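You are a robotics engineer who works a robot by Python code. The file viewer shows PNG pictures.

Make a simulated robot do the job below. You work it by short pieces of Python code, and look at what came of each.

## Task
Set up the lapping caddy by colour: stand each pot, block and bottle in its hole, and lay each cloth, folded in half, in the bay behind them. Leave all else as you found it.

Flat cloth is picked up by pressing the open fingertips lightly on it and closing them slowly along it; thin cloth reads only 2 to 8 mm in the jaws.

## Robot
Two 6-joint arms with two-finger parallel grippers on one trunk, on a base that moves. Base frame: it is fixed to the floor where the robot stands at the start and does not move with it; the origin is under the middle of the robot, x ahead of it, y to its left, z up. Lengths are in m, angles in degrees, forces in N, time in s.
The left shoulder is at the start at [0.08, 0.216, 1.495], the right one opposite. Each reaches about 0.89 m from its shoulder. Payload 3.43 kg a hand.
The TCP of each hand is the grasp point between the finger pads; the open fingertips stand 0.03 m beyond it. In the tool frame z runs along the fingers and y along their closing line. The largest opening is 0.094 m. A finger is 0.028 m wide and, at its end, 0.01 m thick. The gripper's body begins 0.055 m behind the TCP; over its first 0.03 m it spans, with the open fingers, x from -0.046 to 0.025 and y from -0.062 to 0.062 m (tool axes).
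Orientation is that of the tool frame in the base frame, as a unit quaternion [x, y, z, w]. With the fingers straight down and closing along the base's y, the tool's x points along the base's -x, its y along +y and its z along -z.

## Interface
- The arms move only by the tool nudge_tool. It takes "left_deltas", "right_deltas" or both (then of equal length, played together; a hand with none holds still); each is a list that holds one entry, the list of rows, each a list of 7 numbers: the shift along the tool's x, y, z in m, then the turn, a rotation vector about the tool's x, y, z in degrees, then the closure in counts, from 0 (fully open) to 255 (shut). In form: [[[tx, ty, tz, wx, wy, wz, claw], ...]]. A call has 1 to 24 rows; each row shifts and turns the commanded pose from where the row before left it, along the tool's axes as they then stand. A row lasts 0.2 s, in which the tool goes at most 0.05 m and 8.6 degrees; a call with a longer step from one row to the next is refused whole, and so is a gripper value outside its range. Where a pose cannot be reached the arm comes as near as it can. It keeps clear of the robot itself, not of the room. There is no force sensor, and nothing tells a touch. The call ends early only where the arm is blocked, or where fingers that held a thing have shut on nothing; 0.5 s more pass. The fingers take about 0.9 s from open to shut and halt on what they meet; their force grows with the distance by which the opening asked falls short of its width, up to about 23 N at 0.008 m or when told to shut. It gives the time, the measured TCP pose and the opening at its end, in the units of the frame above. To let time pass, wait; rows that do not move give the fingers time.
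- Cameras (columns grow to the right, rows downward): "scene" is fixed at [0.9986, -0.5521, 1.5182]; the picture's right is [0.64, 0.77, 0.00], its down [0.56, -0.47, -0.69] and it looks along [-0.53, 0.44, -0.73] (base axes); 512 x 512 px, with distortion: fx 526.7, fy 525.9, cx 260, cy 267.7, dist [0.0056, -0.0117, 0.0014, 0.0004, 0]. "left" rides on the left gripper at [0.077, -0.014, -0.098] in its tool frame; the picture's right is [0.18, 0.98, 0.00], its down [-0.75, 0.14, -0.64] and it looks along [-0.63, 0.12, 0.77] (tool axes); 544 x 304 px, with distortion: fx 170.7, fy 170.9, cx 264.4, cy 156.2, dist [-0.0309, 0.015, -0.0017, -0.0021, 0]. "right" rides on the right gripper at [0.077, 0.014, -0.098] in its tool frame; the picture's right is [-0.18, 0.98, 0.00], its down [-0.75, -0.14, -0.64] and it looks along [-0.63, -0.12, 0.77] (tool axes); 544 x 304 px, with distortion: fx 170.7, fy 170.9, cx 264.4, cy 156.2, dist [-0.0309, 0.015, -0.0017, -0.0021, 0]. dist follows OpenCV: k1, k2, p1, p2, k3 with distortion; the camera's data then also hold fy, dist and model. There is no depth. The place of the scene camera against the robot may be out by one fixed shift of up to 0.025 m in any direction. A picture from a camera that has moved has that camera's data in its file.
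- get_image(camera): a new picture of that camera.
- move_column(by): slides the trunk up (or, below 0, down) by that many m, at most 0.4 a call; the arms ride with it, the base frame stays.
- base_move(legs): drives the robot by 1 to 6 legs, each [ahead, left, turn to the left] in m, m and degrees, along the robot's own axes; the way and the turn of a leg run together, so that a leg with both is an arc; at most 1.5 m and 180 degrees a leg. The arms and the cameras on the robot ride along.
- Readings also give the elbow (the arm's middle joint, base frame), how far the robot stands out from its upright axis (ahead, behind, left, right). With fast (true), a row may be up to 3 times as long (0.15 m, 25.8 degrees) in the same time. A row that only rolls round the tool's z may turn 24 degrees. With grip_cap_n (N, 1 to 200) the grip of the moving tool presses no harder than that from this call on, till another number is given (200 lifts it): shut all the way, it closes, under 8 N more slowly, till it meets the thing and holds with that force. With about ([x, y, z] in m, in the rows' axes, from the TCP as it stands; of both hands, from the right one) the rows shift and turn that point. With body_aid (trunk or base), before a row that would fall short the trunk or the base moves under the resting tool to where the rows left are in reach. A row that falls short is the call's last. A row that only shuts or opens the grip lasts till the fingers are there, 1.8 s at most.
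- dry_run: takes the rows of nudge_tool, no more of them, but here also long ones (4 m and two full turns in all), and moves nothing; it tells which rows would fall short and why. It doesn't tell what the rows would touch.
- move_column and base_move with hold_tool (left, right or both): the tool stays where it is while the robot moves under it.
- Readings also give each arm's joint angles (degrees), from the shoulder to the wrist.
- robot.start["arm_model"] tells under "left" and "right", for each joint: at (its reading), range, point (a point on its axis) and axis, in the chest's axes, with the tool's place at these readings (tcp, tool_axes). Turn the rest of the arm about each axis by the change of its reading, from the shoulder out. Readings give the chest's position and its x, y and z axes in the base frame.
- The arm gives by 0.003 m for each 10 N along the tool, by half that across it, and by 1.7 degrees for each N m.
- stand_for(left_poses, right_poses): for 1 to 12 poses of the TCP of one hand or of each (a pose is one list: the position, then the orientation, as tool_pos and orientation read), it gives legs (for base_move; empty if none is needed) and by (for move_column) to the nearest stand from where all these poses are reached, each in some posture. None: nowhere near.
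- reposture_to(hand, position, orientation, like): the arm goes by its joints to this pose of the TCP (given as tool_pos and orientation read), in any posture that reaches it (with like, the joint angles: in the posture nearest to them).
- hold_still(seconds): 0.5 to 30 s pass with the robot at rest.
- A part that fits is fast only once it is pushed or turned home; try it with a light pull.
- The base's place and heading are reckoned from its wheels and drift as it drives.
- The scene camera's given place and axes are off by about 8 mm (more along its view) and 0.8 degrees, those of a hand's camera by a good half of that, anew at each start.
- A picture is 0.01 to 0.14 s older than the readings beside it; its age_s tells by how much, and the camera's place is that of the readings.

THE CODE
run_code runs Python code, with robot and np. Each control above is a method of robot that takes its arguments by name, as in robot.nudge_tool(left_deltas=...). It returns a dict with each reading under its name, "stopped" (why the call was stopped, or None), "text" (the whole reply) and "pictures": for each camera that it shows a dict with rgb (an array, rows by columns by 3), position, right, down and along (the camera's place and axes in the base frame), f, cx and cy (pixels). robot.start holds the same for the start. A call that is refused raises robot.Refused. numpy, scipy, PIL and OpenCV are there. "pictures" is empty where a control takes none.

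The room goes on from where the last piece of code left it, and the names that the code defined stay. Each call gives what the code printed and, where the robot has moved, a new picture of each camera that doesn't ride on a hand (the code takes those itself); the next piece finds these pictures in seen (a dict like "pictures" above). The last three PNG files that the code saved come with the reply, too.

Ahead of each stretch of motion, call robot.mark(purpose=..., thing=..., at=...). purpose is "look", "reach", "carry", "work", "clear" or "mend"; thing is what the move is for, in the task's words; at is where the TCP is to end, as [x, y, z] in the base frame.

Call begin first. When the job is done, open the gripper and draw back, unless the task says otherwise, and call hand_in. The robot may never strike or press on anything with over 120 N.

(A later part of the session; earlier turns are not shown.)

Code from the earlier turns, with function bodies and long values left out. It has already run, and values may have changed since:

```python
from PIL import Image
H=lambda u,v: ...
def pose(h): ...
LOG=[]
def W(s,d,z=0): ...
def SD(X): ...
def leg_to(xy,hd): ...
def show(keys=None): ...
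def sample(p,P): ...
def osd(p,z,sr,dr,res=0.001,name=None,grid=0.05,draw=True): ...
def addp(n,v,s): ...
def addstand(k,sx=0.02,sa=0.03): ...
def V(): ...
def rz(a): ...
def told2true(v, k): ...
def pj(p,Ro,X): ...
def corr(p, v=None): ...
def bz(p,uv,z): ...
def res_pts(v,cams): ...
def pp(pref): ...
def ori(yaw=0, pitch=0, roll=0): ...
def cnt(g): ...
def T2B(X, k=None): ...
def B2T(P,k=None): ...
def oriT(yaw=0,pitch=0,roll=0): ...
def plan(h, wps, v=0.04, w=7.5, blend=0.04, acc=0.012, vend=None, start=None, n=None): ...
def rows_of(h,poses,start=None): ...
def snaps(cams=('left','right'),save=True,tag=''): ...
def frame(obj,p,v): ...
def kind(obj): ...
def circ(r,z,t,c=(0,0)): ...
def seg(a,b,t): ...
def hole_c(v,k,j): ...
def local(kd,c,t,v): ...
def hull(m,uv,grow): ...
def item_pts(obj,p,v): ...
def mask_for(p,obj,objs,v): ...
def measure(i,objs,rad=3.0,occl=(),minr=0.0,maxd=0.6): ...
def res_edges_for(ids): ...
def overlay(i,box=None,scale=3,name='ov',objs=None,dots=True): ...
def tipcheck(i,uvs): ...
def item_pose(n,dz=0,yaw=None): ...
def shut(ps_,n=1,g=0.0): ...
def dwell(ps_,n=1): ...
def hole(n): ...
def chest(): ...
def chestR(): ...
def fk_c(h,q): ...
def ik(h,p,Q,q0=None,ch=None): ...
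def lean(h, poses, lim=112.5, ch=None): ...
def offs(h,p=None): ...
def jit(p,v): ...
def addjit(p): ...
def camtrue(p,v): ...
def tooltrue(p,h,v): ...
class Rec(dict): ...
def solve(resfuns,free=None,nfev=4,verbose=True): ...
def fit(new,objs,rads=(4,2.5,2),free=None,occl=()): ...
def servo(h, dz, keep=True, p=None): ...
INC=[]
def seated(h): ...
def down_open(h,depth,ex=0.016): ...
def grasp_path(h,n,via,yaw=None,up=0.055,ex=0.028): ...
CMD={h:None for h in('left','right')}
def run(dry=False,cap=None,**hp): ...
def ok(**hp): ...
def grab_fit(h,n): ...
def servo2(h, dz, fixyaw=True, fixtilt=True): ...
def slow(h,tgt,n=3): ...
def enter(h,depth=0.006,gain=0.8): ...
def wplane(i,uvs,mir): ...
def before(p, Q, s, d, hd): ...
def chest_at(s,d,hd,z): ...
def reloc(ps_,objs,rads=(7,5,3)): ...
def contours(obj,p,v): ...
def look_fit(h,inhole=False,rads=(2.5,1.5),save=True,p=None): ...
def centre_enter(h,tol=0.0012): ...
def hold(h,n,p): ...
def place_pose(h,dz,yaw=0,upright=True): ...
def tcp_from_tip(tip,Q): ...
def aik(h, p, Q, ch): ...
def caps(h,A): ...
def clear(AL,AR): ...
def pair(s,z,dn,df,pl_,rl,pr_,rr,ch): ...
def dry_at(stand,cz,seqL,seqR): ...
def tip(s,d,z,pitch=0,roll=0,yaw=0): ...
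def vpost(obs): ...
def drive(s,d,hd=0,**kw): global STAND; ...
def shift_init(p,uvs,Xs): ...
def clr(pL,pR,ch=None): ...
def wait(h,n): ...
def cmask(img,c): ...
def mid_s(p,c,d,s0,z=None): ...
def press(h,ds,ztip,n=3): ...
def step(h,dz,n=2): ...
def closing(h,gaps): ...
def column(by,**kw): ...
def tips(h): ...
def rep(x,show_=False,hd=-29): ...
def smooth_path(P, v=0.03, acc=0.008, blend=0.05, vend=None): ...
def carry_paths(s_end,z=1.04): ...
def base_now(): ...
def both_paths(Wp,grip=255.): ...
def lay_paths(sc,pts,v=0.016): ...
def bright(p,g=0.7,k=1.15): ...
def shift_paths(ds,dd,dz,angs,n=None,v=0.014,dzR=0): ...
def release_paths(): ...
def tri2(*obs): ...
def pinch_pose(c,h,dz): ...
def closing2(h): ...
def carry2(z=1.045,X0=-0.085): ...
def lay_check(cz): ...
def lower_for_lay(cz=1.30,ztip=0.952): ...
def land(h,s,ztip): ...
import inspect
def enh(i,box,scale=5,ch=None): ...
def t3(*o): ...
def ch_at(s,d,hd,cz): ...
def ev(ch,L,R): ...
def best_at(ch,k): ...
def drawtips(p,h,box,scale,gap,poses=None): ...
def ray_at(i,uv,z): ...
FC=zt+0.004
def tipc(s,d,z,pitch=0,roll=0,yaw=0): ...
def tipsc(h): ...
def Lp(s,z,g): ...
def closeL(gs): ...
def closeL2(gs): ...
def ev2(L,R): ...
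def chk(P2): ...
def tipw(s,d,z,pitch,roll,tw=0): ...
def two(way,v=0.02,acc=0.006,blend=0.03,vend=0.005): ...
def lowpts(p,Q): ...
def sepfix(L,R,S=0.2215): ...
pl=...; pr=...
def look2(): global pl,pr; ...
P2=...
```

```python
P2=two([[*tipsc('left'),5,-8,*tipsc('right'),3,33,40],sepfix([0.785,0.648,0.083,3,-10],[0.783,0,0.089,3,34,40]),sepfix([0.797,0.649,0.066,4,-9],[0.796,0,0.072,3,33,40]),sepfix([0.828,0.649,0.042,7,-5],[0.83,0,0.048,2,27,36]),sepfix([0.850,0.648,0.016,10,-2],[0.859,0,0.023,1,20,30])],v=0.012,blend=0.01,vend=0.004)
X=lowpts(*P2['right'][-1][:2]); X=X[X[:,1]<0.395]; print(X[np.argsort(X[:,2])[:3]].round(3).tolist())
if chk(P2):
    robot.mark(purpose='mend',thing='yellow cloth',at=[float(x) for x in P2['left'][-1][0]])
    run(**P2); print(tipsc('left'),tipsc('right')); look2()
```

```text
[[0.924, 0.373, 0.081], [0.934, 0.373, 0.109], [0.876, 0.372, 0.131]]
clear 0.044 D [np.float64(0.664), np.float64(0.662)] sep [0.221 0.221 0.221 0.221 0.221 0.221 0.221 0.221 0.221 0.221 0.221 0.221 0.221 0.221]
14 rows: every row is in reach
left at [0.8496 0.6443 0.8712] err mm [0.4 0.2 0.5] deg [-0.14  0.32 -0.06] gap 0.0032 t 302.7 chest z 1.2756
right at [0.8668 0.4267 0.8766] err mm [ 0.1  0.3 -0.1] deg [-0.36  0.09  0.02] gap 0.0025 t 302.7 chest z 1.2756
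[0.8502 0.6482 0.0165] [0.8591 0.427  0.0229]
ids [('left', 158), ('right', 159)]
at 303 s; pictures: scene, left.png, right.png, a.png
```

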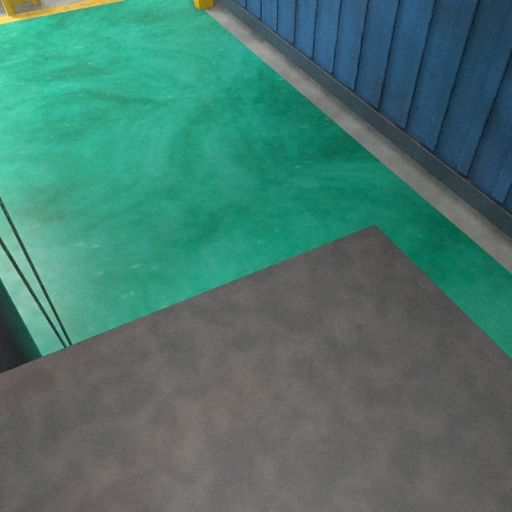

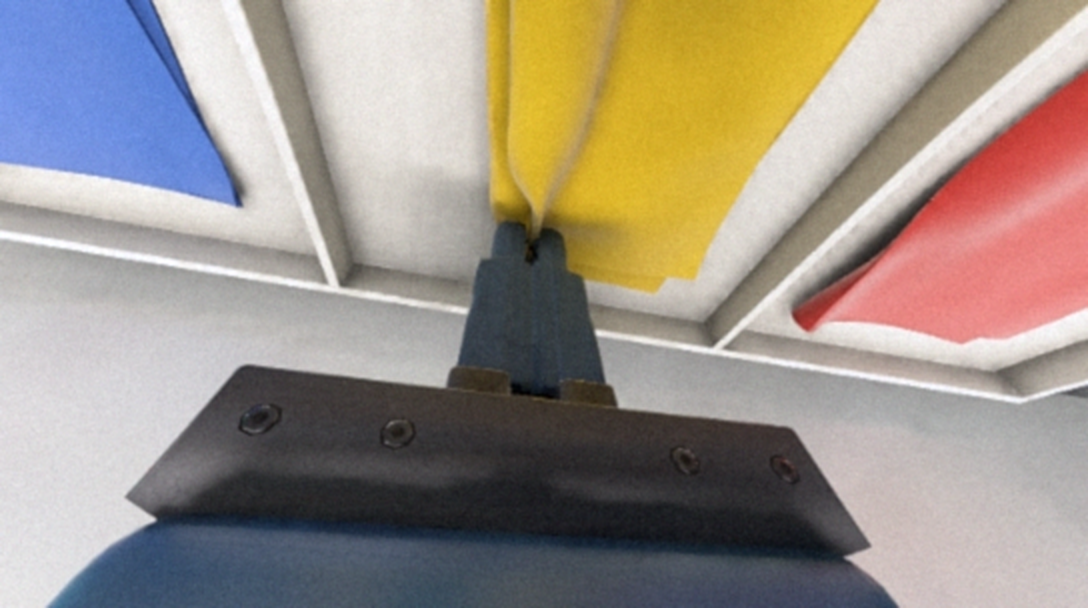

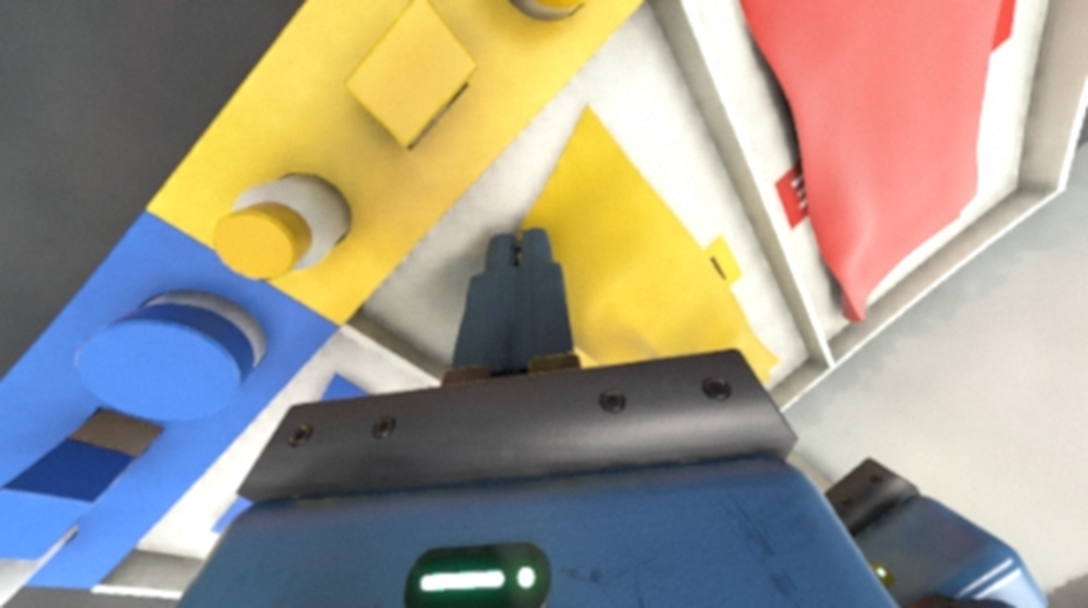

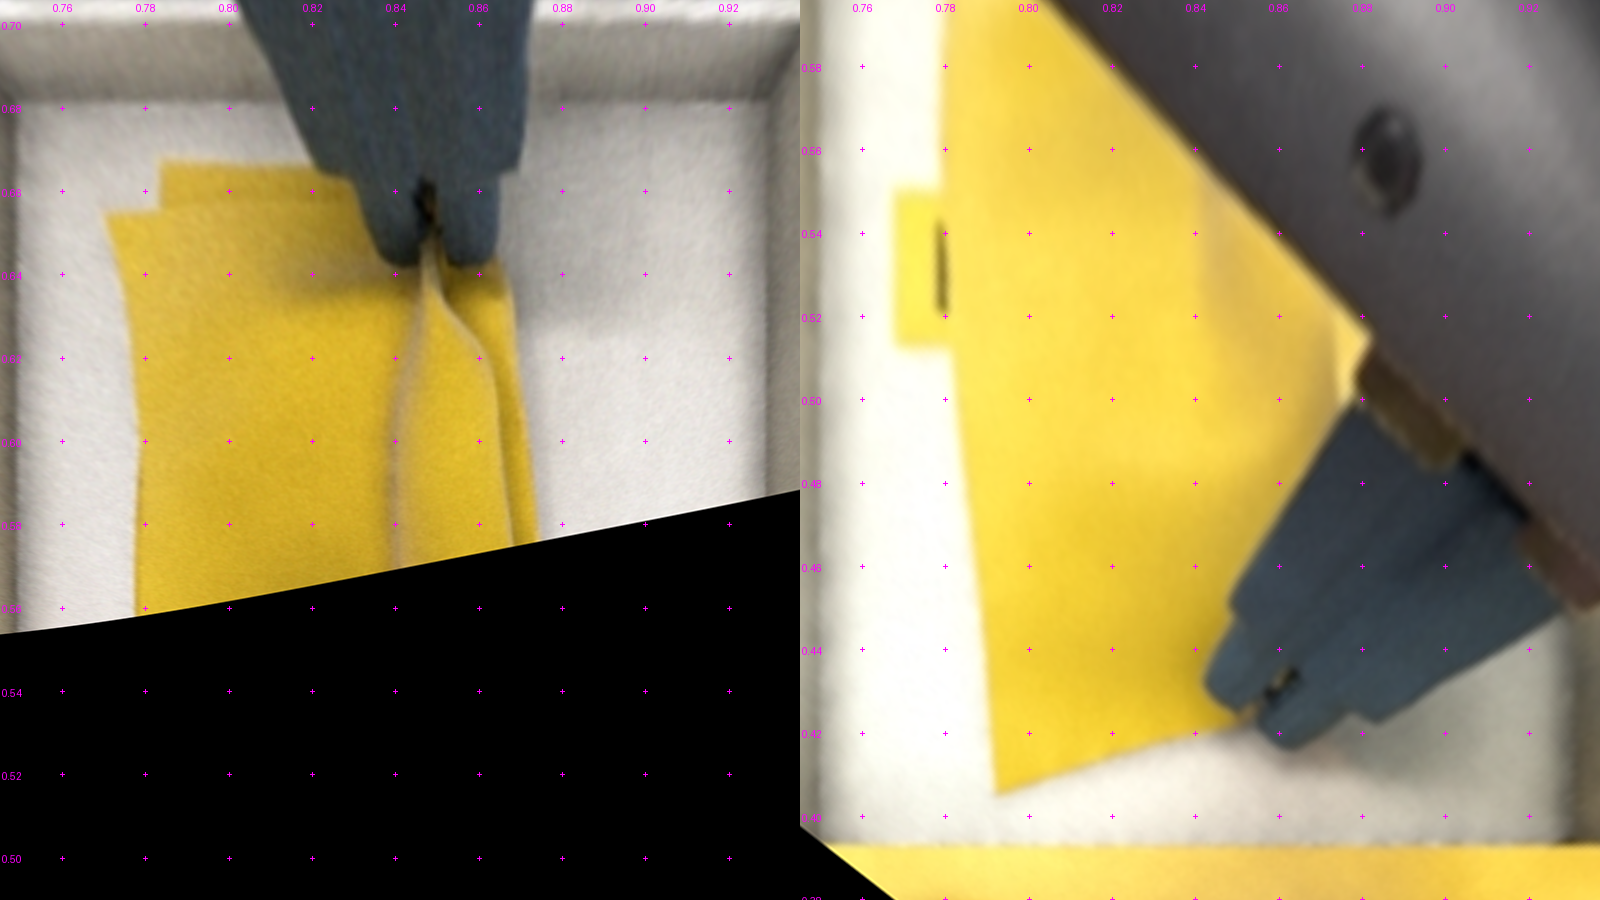

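```python
def LL(s,d,z,p,r,g): return (*tipw(s,d,z,p,r),cnt(g))
def RR(s,d,z,p,r,t,g): return (*tipw(s,d,z,p,r,t),cnt(g))
PL=[LL(0.854,0.649,0.016,11,-2,0),LL(0.859,0.6505,0.016,12,-1,0),LL(0.861,0.651,0.016,12,-1,0.036),LL(0.861,0.651,0.016,12,-1,0.036),LL(0.862,0.651,0.016,12,-1,0.036),LL(0.867,0.65,0.017,13,-1,0.036),LL(0.876,0.649,0.02,13,-1,0.036),LL(0.886,0.647,0.026,14,-1,0.036),LL(0.894,0.645,0.037,14,-1,0.036),LL(0.899,0.642,0.05,14,-1,0.036),LL(0.901,0.64,0.06,14,-1,0.036),LL(0.901,0.639,0.064,14,-1,0.036)]
PR=[RR(0.859,0.428,0.023,1,20,29,0),RR(0.859,0.4295,0.023,1,20,27,0),RR(0.859,0.43,0.023,1,20,25,0.028),RR(0.859,0.43,0.023,1,20,22,0.028),RR(0.86,0.431,0.023,1,20,19,0.028),RR(0.865,0.431,0.024,2,20,15,0.028),RR(0.874,0.432,0.027,2,21,11,0.028),RR(0.885,0.432,0.033,2,22,7,0.028),RR(0.896,0.432,0.044,2,23,3,0.028),RR(0.904,0.431,0.057,2,24,0,0.028),RR(0.909,0.43,0.067,2,25,0,0.028),RR(0.91,0.43,0.071,2,25,0,0.028)]
P2={'left':PL,'right':PR}
if chk(P2) and min(clr(PL,PR))>0.02:
    robot.mark(purpose='clear',thing='yellow cloth',at=[float(x) for x in PL[-1][0]])
    run(**P2); print(tipsc('left'),tipsc('right')); look2()
```

```text
clear 0.038 D [np.float64(0.664), np.float64(0.666)] sep [0.221 0.221 0.221 0.221 0.22  0.219 0.217 0.215 0.213 0.211 0.21  0.209]
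12 rows: every row is in reach
left at [0.9    0.6333 0.9181] err mm [-0.6 -0.3 -0.3] deg [-0.05 -0.06  0.05] gap 0.0362 t 305.5 chest z 1.2756
right at [0.92   0.4284 0.9239] err mm [ 0.5 -0.8 -0.1] deg [-0.05  0.03 -0.1 ] gap 0.0275 t 305.5 chest z 1.2756
[0.9004 0.6387 0.0637] [0.9105 0.4292 0.0709]
ids [('left', 160), ('right', 161)]
at 306 s; pictures: scene, left.png, right.png, a.png
```

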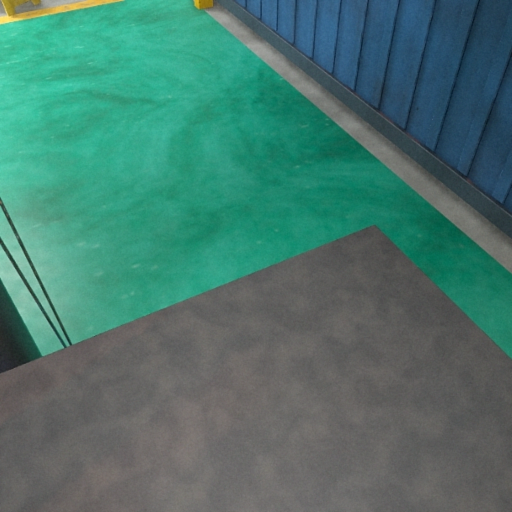

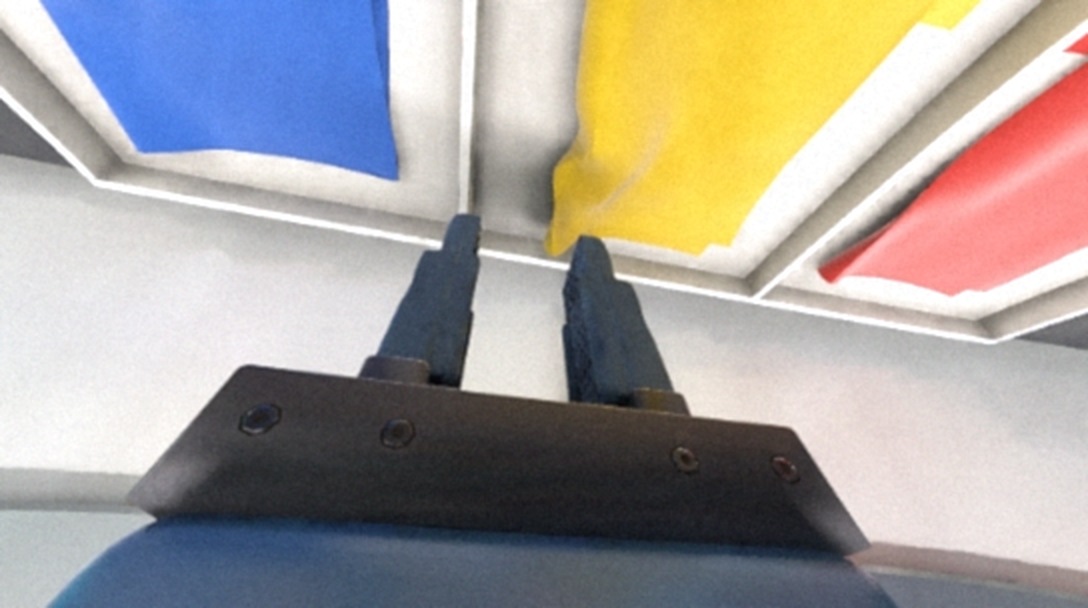

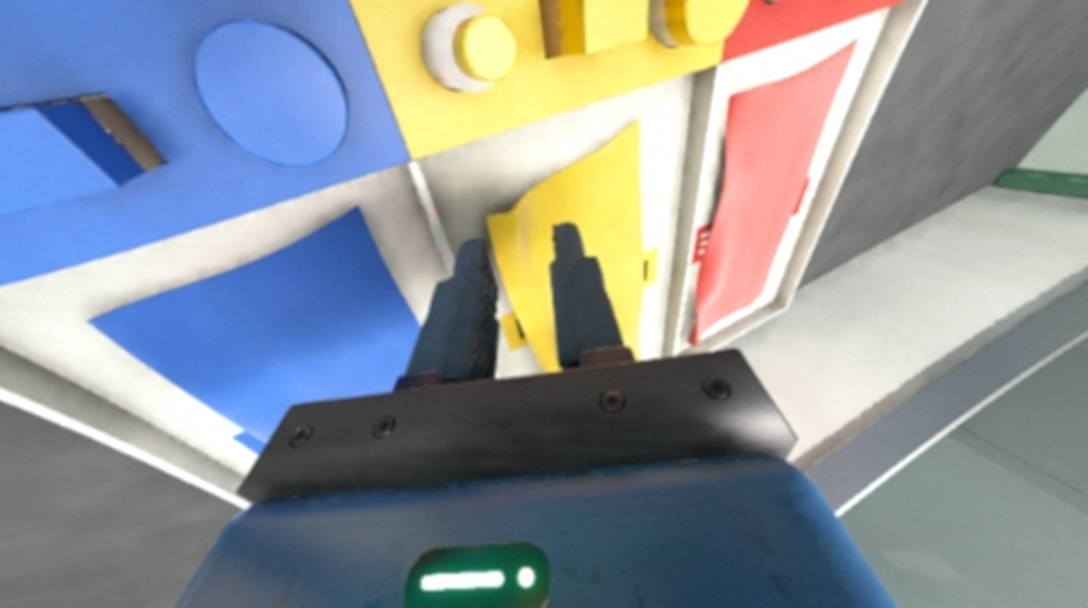

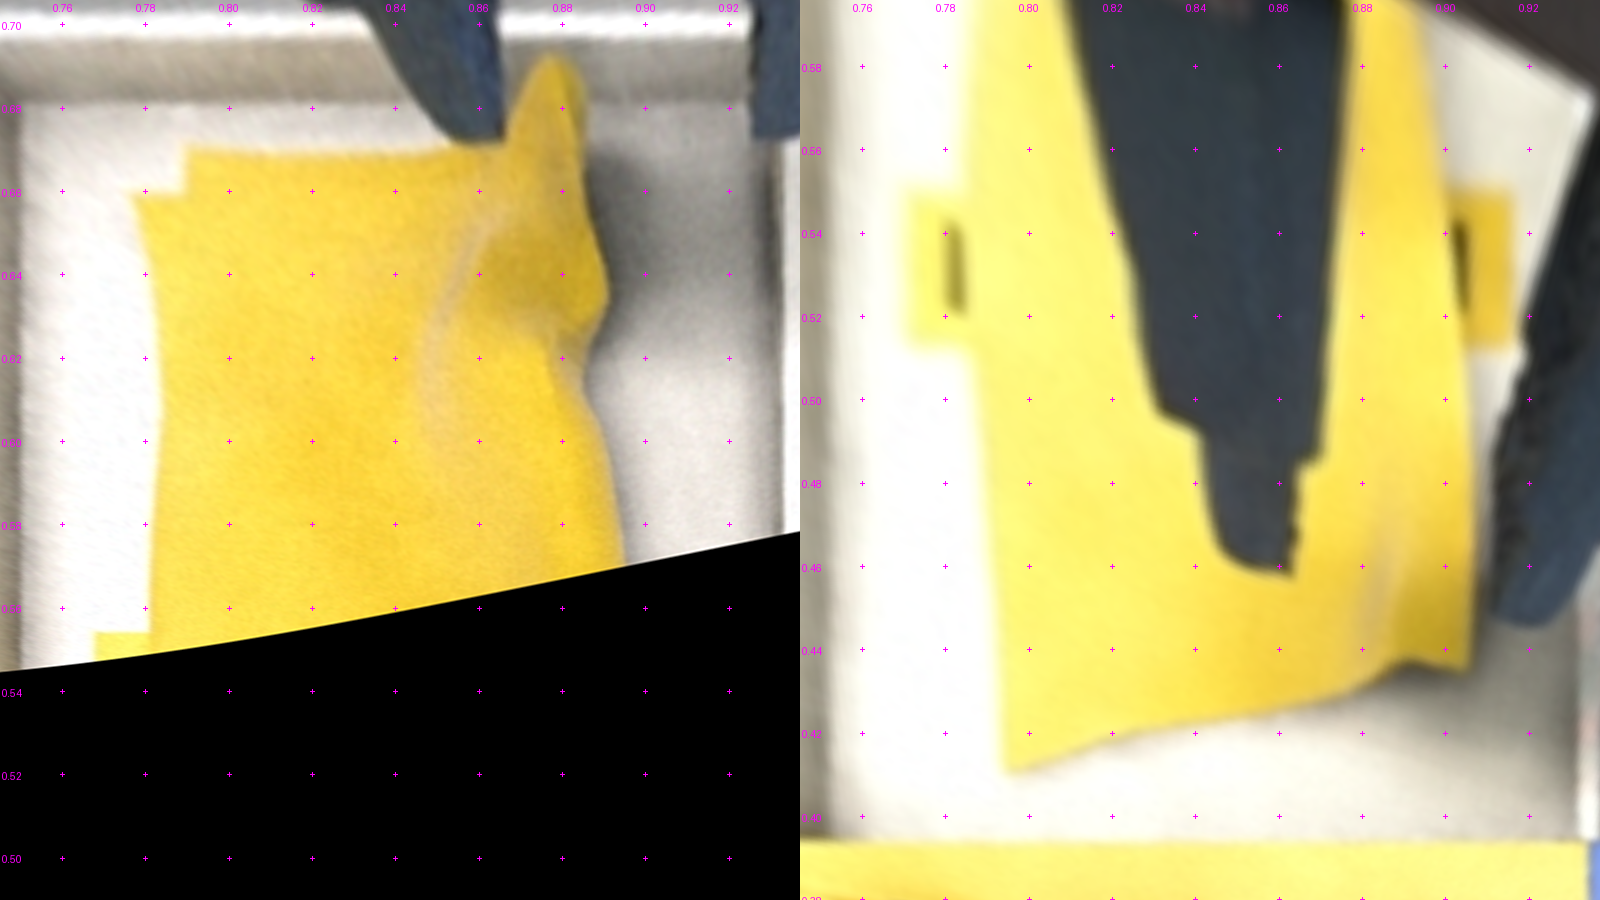

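```python
PL=plan('left',[(*tipw(0.85,0.644,0.052,12,0),0.003),(*tipw(0.843,0.646,0.02,12,0),0.003),(*tipw(0.866,0.646,0.013,13,0),0.003),(*tipw(0.889,0.646,0.0095,14,0),0.003)],v=0.014,acc=0.007,vend=0.004,blend=0.012)
PL+=plan('left',[(*tipw(0.893,0.64,0.06,14,0),0.003)],v=0.02,acc=0.007,start=PL[-1][:2])
PL=[(p,Q,cnt(0.003)) for p,Q,g in PL]
ch=chestR(); print(len(PL),min(clr(PL,[(*pose('right'),0)])),max(aik('left',*x[:2],ch)['D'] for x in PL))
if max(aik('left',*x[:2],ch)['D'] for x in PL)<0.673 and ok(left=PL):
    robot.mark(purpose='mend',thing='yellow cloth',at=[float(x) for x in tipw(0.889,0.646,0.0095,14,0)[0]])
    run(left=PL); look2()
```

```text
16 0.031 0.6663720091974726
16 rows: every row is in reach
left at [0.8929 0.6348 0.9149] err mm [-0.1  0.3  0.5] deg [-0.03 -0.11 -0.08] gap 0.0023 t 309.1 chest z 1.2756
ids [('left', 162), ('right', 163)]
at 309 s; pictures: scene, left.png, right.png, a.png
```

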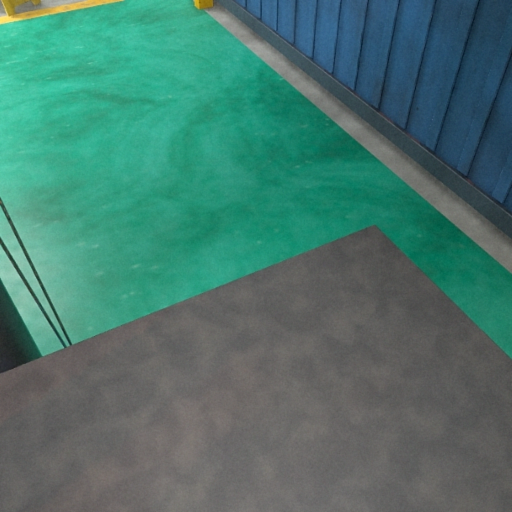

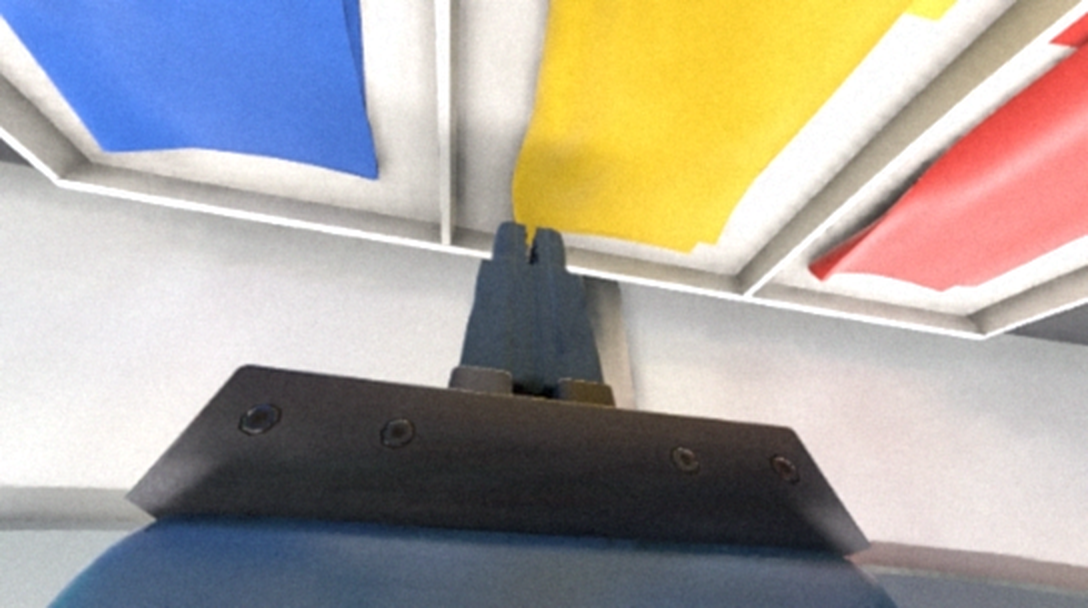

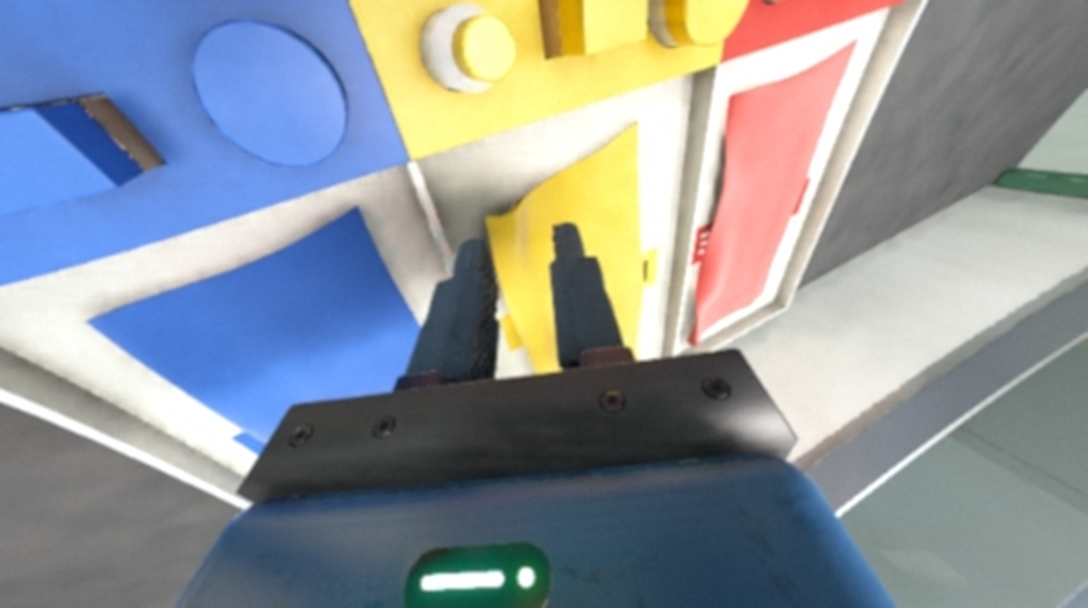

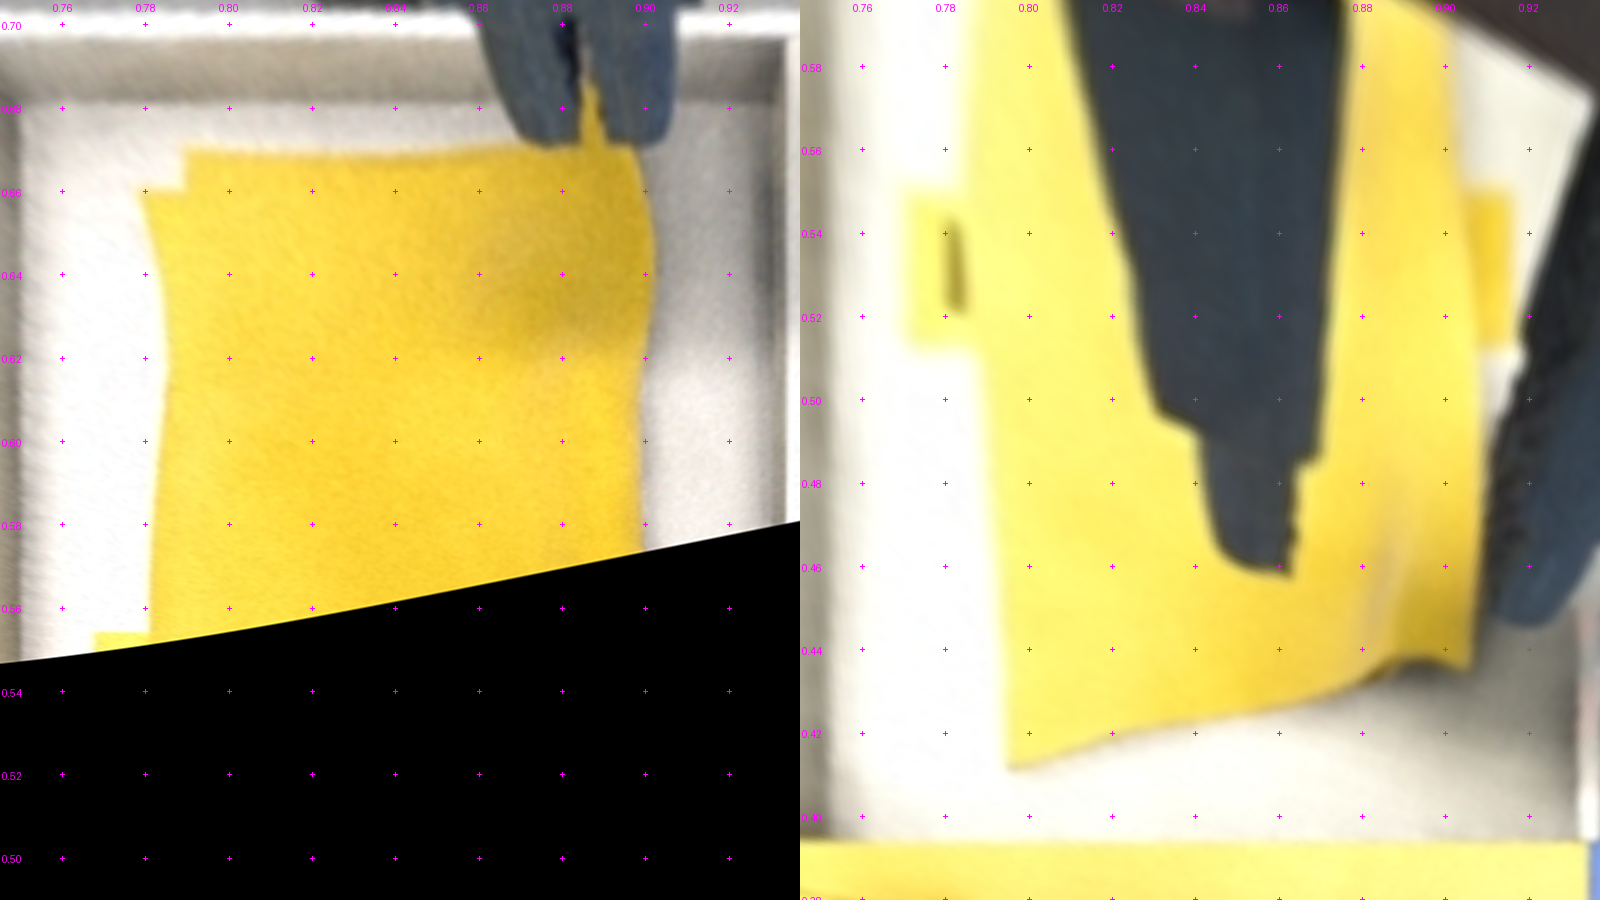

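```python
print('red far fold end',tri2((133,H(888,324)),(142,H(843,348)),(146,H(655,235)),(138,H(612,256)),(162,H(820,280))))
print('blue far fold end',tri2((129,H(524,142)),(127,H(512,242)),(133,H(125,158)),(162,H(106,151))))
ims=[osd(corr(LOG[i]),FC+0.003,sr,(0.31,0.71),0.0005,grid=0.05) for i,sr in[(153,(0.54,0.78)),(155,(0.72,0.96)),(132,(0.91,1.15))]]
im=Image.new('RGB',(1440,800))
for k,a in enumerate(ims): im.paste(a,(480*k,0))
im.save('a.png')
print(INC); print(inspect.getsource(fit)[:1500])
```

```text
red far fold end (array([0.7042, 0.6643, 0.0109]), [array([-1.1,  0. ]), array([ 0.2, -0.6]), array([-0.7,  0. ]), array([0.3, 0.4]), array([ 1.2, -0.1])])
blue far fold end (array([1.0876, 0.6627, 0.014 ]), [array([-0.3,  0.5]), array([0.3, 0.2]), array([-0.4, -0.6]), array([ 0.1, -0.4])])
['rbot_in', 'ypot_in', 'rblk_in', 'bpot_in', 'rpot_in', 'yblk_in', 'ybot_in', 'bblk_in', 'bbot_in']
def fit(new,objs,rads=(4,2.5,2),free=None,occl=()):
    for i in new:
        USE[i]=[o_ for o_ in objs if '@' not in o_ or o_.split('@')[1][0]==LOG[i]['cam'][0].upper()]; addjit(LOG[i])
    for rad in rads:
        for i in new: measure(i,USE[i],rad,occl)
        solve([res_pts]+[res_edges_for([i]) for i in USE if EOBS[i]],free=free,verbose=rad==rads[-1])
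at 309 s; pictures: a.png
```

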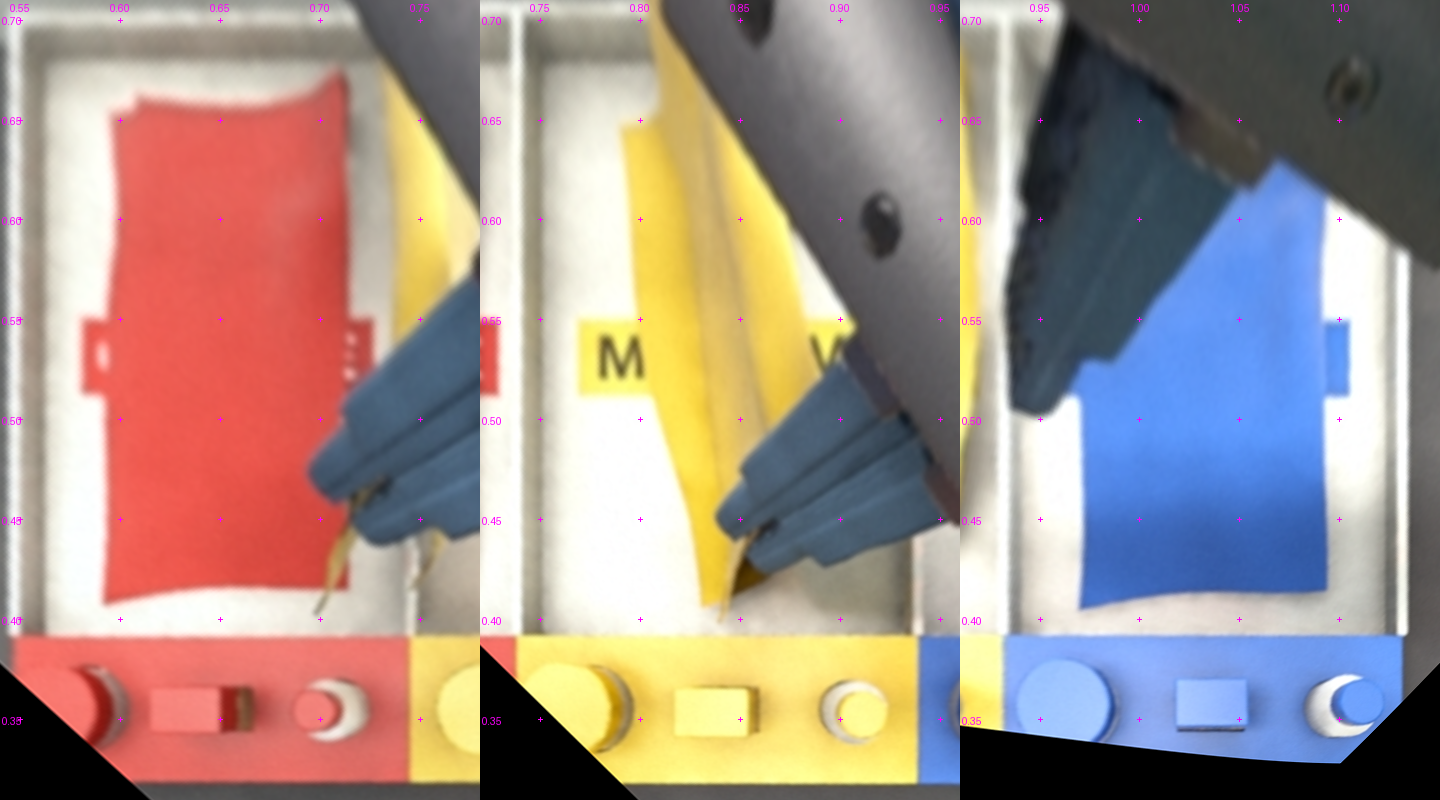

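```python
TL=tipw(0.72,0.24,0.17,12,0); TR=tipw(0.98,0.20,0.17,12,4)
robot.mark(purpose='clear',thing='yellow cloth',at=[float(x) for x in TL[0]])
column(0.15)
for h in CMD: CMD[h]=None
PL=plan('left',[(*TL,0.094)],v=0.042,acc=0.012); PR=plan('right',[(*TR,0.094)],v=0.042,acc=0.012,n=len(PL))
PL=lean('left',PL); PR=lean('right',PR)
print(len(PL),clr(PL,PR)); print(ok(left=PL,right=PR))
```

```text
left sdz [0.9015 0.6379 1.0638] gap 0.0023 q [5.8, 52.1, 0.0, 50.3, -5.4, -89.4, 22.5] elb [0.7732 0.2961 1.231 ]
right sdz [0.9261 0.4321 1.0733] gap 0.0275 q [-30.6, 51.1, 0.0, 51.5, 25.2, -99.0, 6.2] elb [1.019  0.1068 1.226 ]
t 311.6 base [ 0.8004 -0.1634] -40.2 chest [0.238, -0.6637, 1.4249] out [0.78, 0.36, 0.35, 0.35] stopped None
lean [0.  0.  0.  0.  0.  1.2 2.7 4.2 5.  4.9 3.9 2.7 2. ]
lean [0.  0.  0.  0.  0.  0.  0.  0.9 1.4 1.6 1.5 1.2 1. ]
13 [0.041, 0.042, 0.044, 0.043, 0.048, 0.058, 0.073, 0.082, 0.091, 0.102, 0.114, 0.122, 0.127]
13 rows: every row is in reach
True
at 312 s; pictures: scene
```

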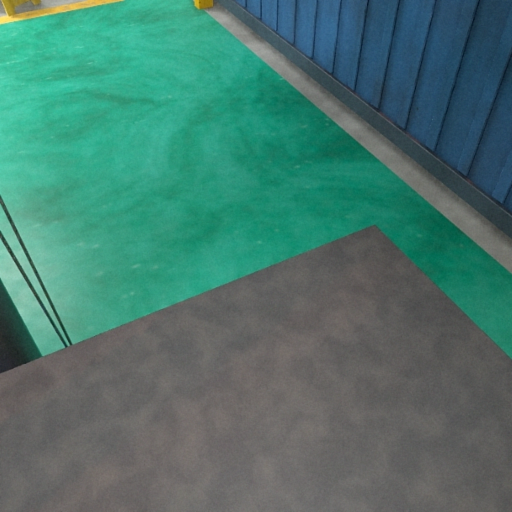

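```python
pl0,pr0=snaps(save=False) if 'save' in inspect.signature(snaps).parameters else snaps()
run(left=PL,right=PR)
pl,pr=snaps()
im=Image.new('RGB',(1560,900))
im.paste(enh(pl['id'],(120,20,380,170),6).rotate(180),(0,0)); im.save('a.png')
```

```text
ids [('left', 164), ('right', 165)]
left at [0.7208 0.2348 1.0261] err mm [ 0.8 -0.5  1.5] deg [ 0.37  0.18 -0.11] gap 0.0914 t 314.6 chest z 1.4249
right at [0.9819 0.1955 1.0249] err mm [0.4 0.1 0.4] deg [ 0.43 -0.01  0.16] gap 0.0922 t 314.6 chest z 1.4249
ids [('left', 166), ('right', 167)]
at 315 s; pictures: scene, left.png, right.png, a.png
```

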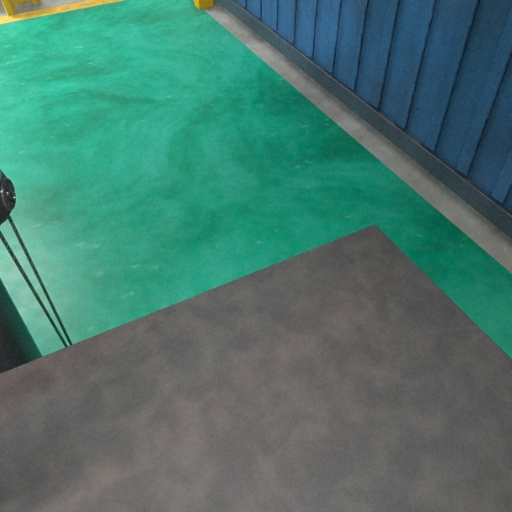

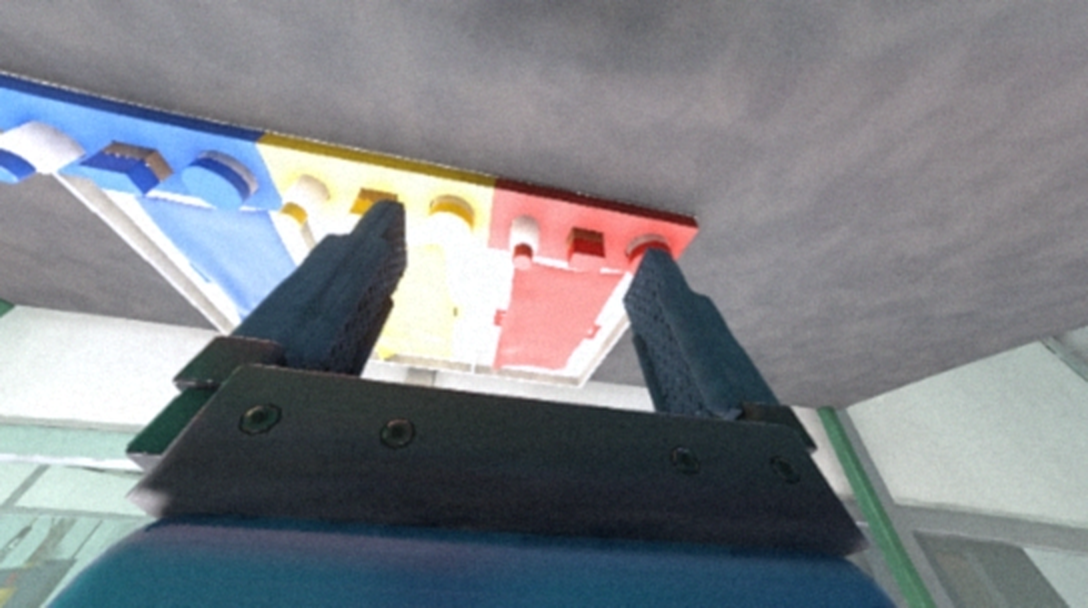

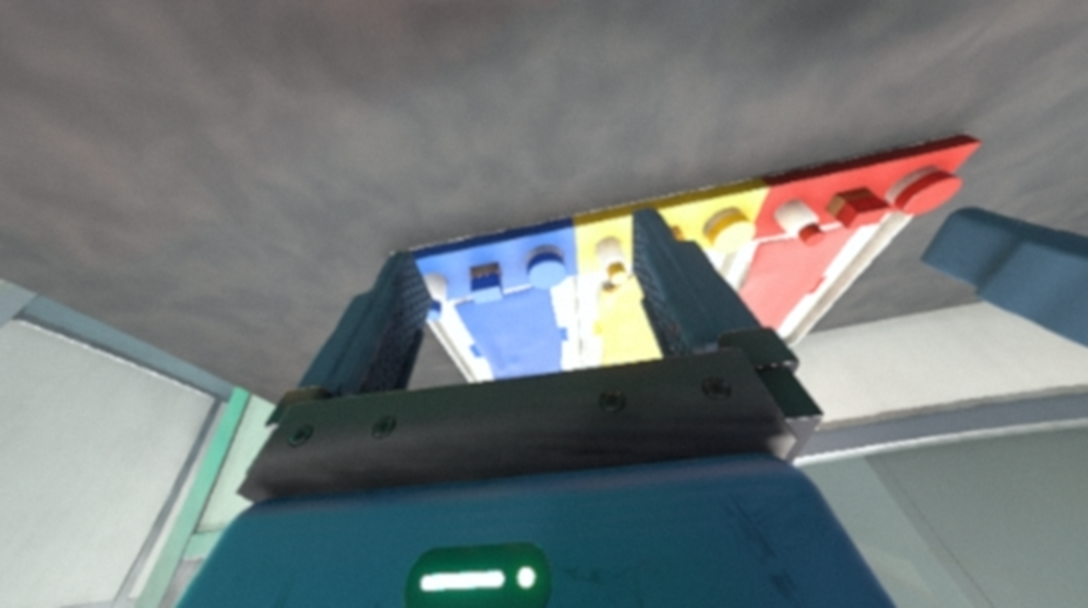

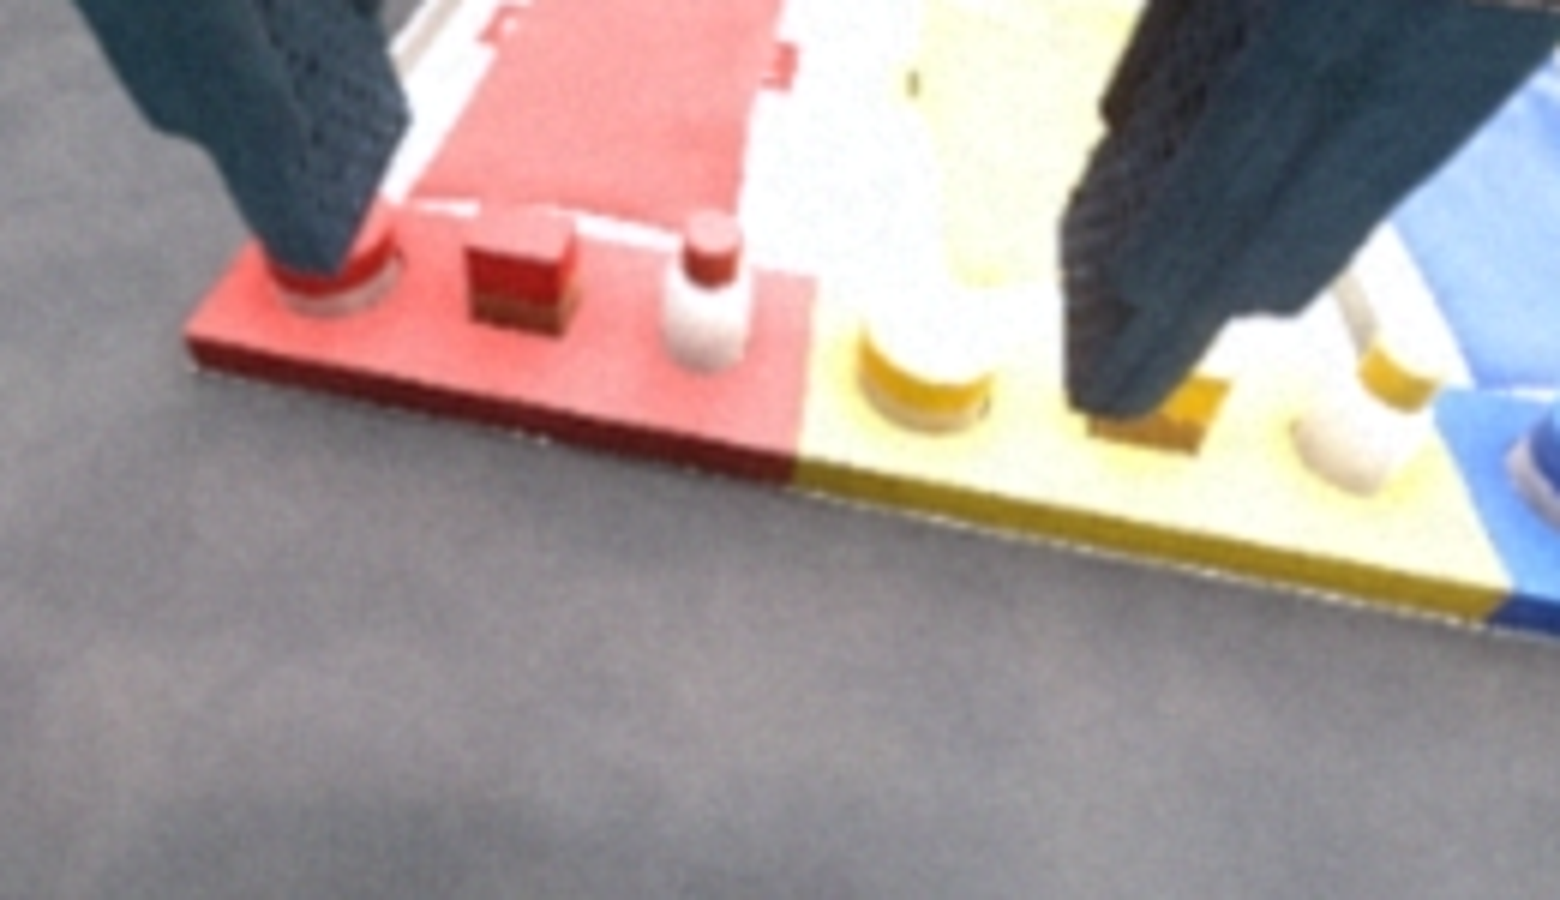

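```python
fit([166,167,153,151],INC+['cad'],rads=(3,2,1.5),occl=INC)
v=V()
for o in INC: print(o,{k.split('.')[1]:round(float(v[k]),4) for k in v if k.startswith(o+'.')})
overlay(167,box=(190,50,510,200),scale=5,objs=INC+['cad'],dots=False)
im=Image.new('RGB',(1200,800))
for k,i in enumerate([164,165]): im.paste(osd(corr(LOG[i]),FC+0.003,(0.70,1.0),(0.31,0.71),0.0005,grid=0.05),(600*k,0))
im.save('a.png')
```

```text
rms 0.494 params 597
rbot_in {'s': 0.7128, 'd': 0.3545, 'z': 0.0039, 'a': 0.0015}
ypot_in {'s': 0.7801, 'd': 0.3551, 'z': 0.0038, 'a': 0.0015}
rblk_in {'s': 0.6547, 'd': 0.3546, 'z': 0.0037, 'a': 0.0006}
bpot_in {'s': 0.9714, 'd': 0.3552, 'z': 0.004, 'a': 0.0013}
rpot_in {'s': 0.5914, 'd': 0.3539, 'z': 0.0049, 'a': 0.0012}
yblk_in {'s': 0.8447, 'd': 0.3546, 'z': 0.0038, 'a': -0.0165}
ybot_in {'s': 0.9034, 'd': 0.3544, 'z': 0.0039, 'a': 0.0017}
bblk_in {'s': 1.0354, 'd': 0.3557, 'z': 0.0038, 'a': 0.0153}
bbot_in {'s': 1.0933, 'd': 0.3545, 'z': 0.0041, 'a': 0.0013}
at 315 s; pictures: ov.png, a.png
```

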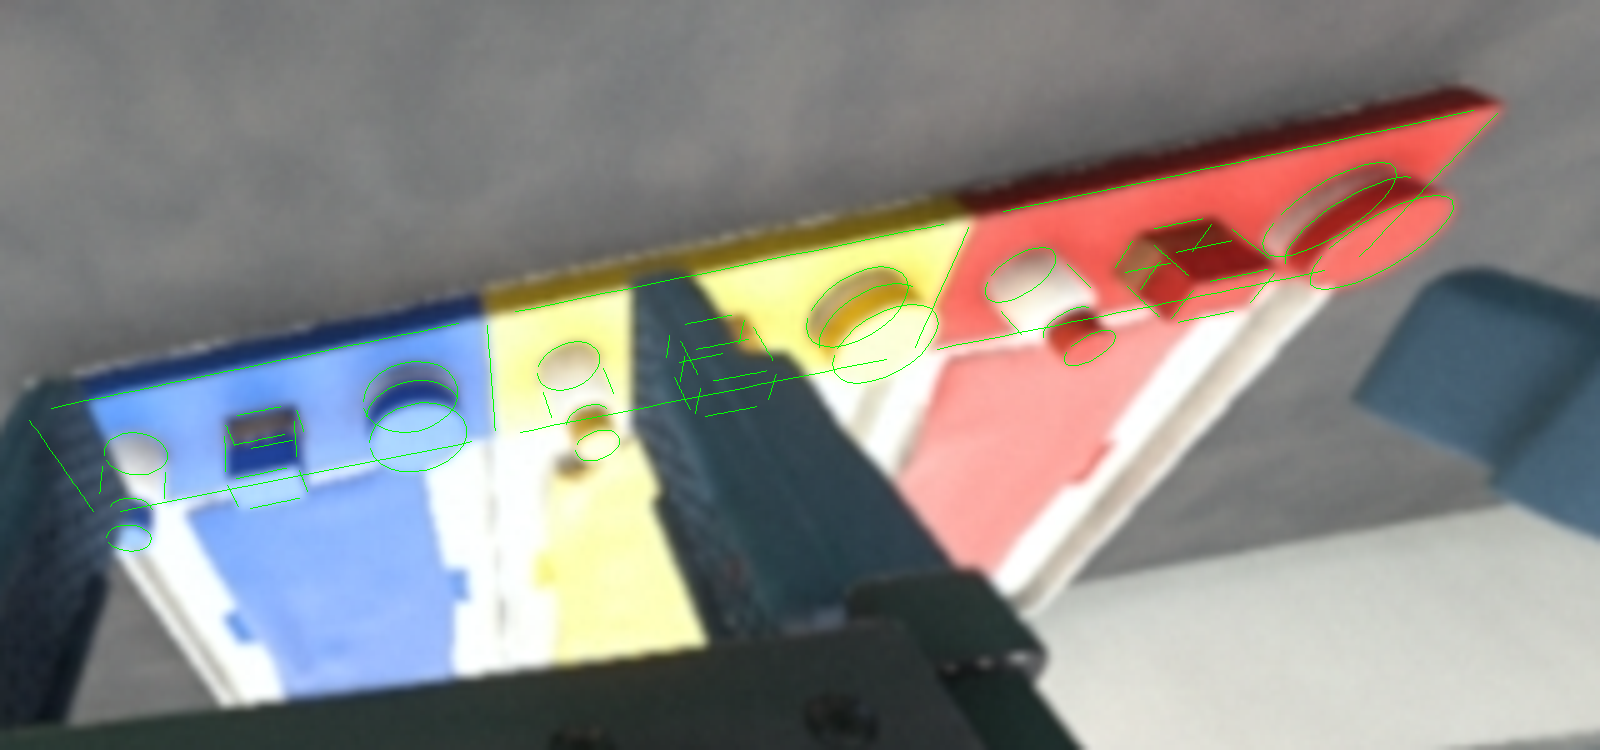

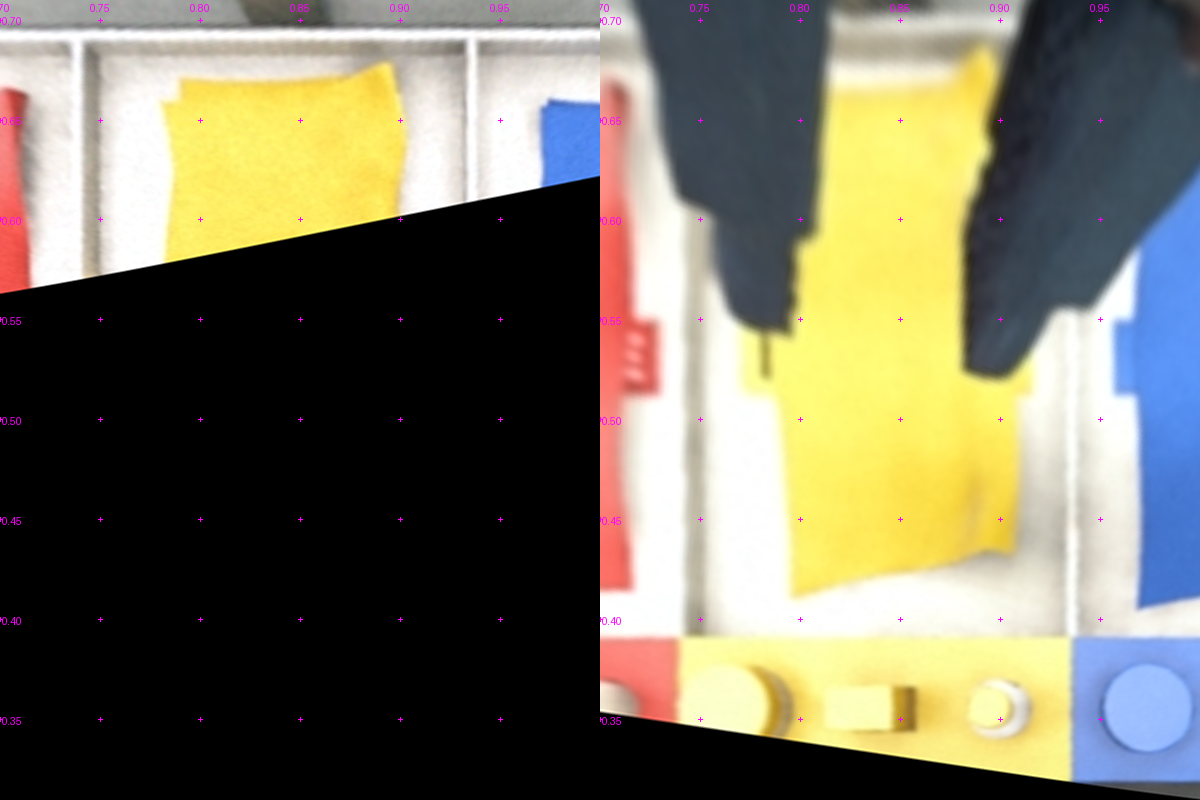

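Request:
hand_in()

```text
Handed in.
```

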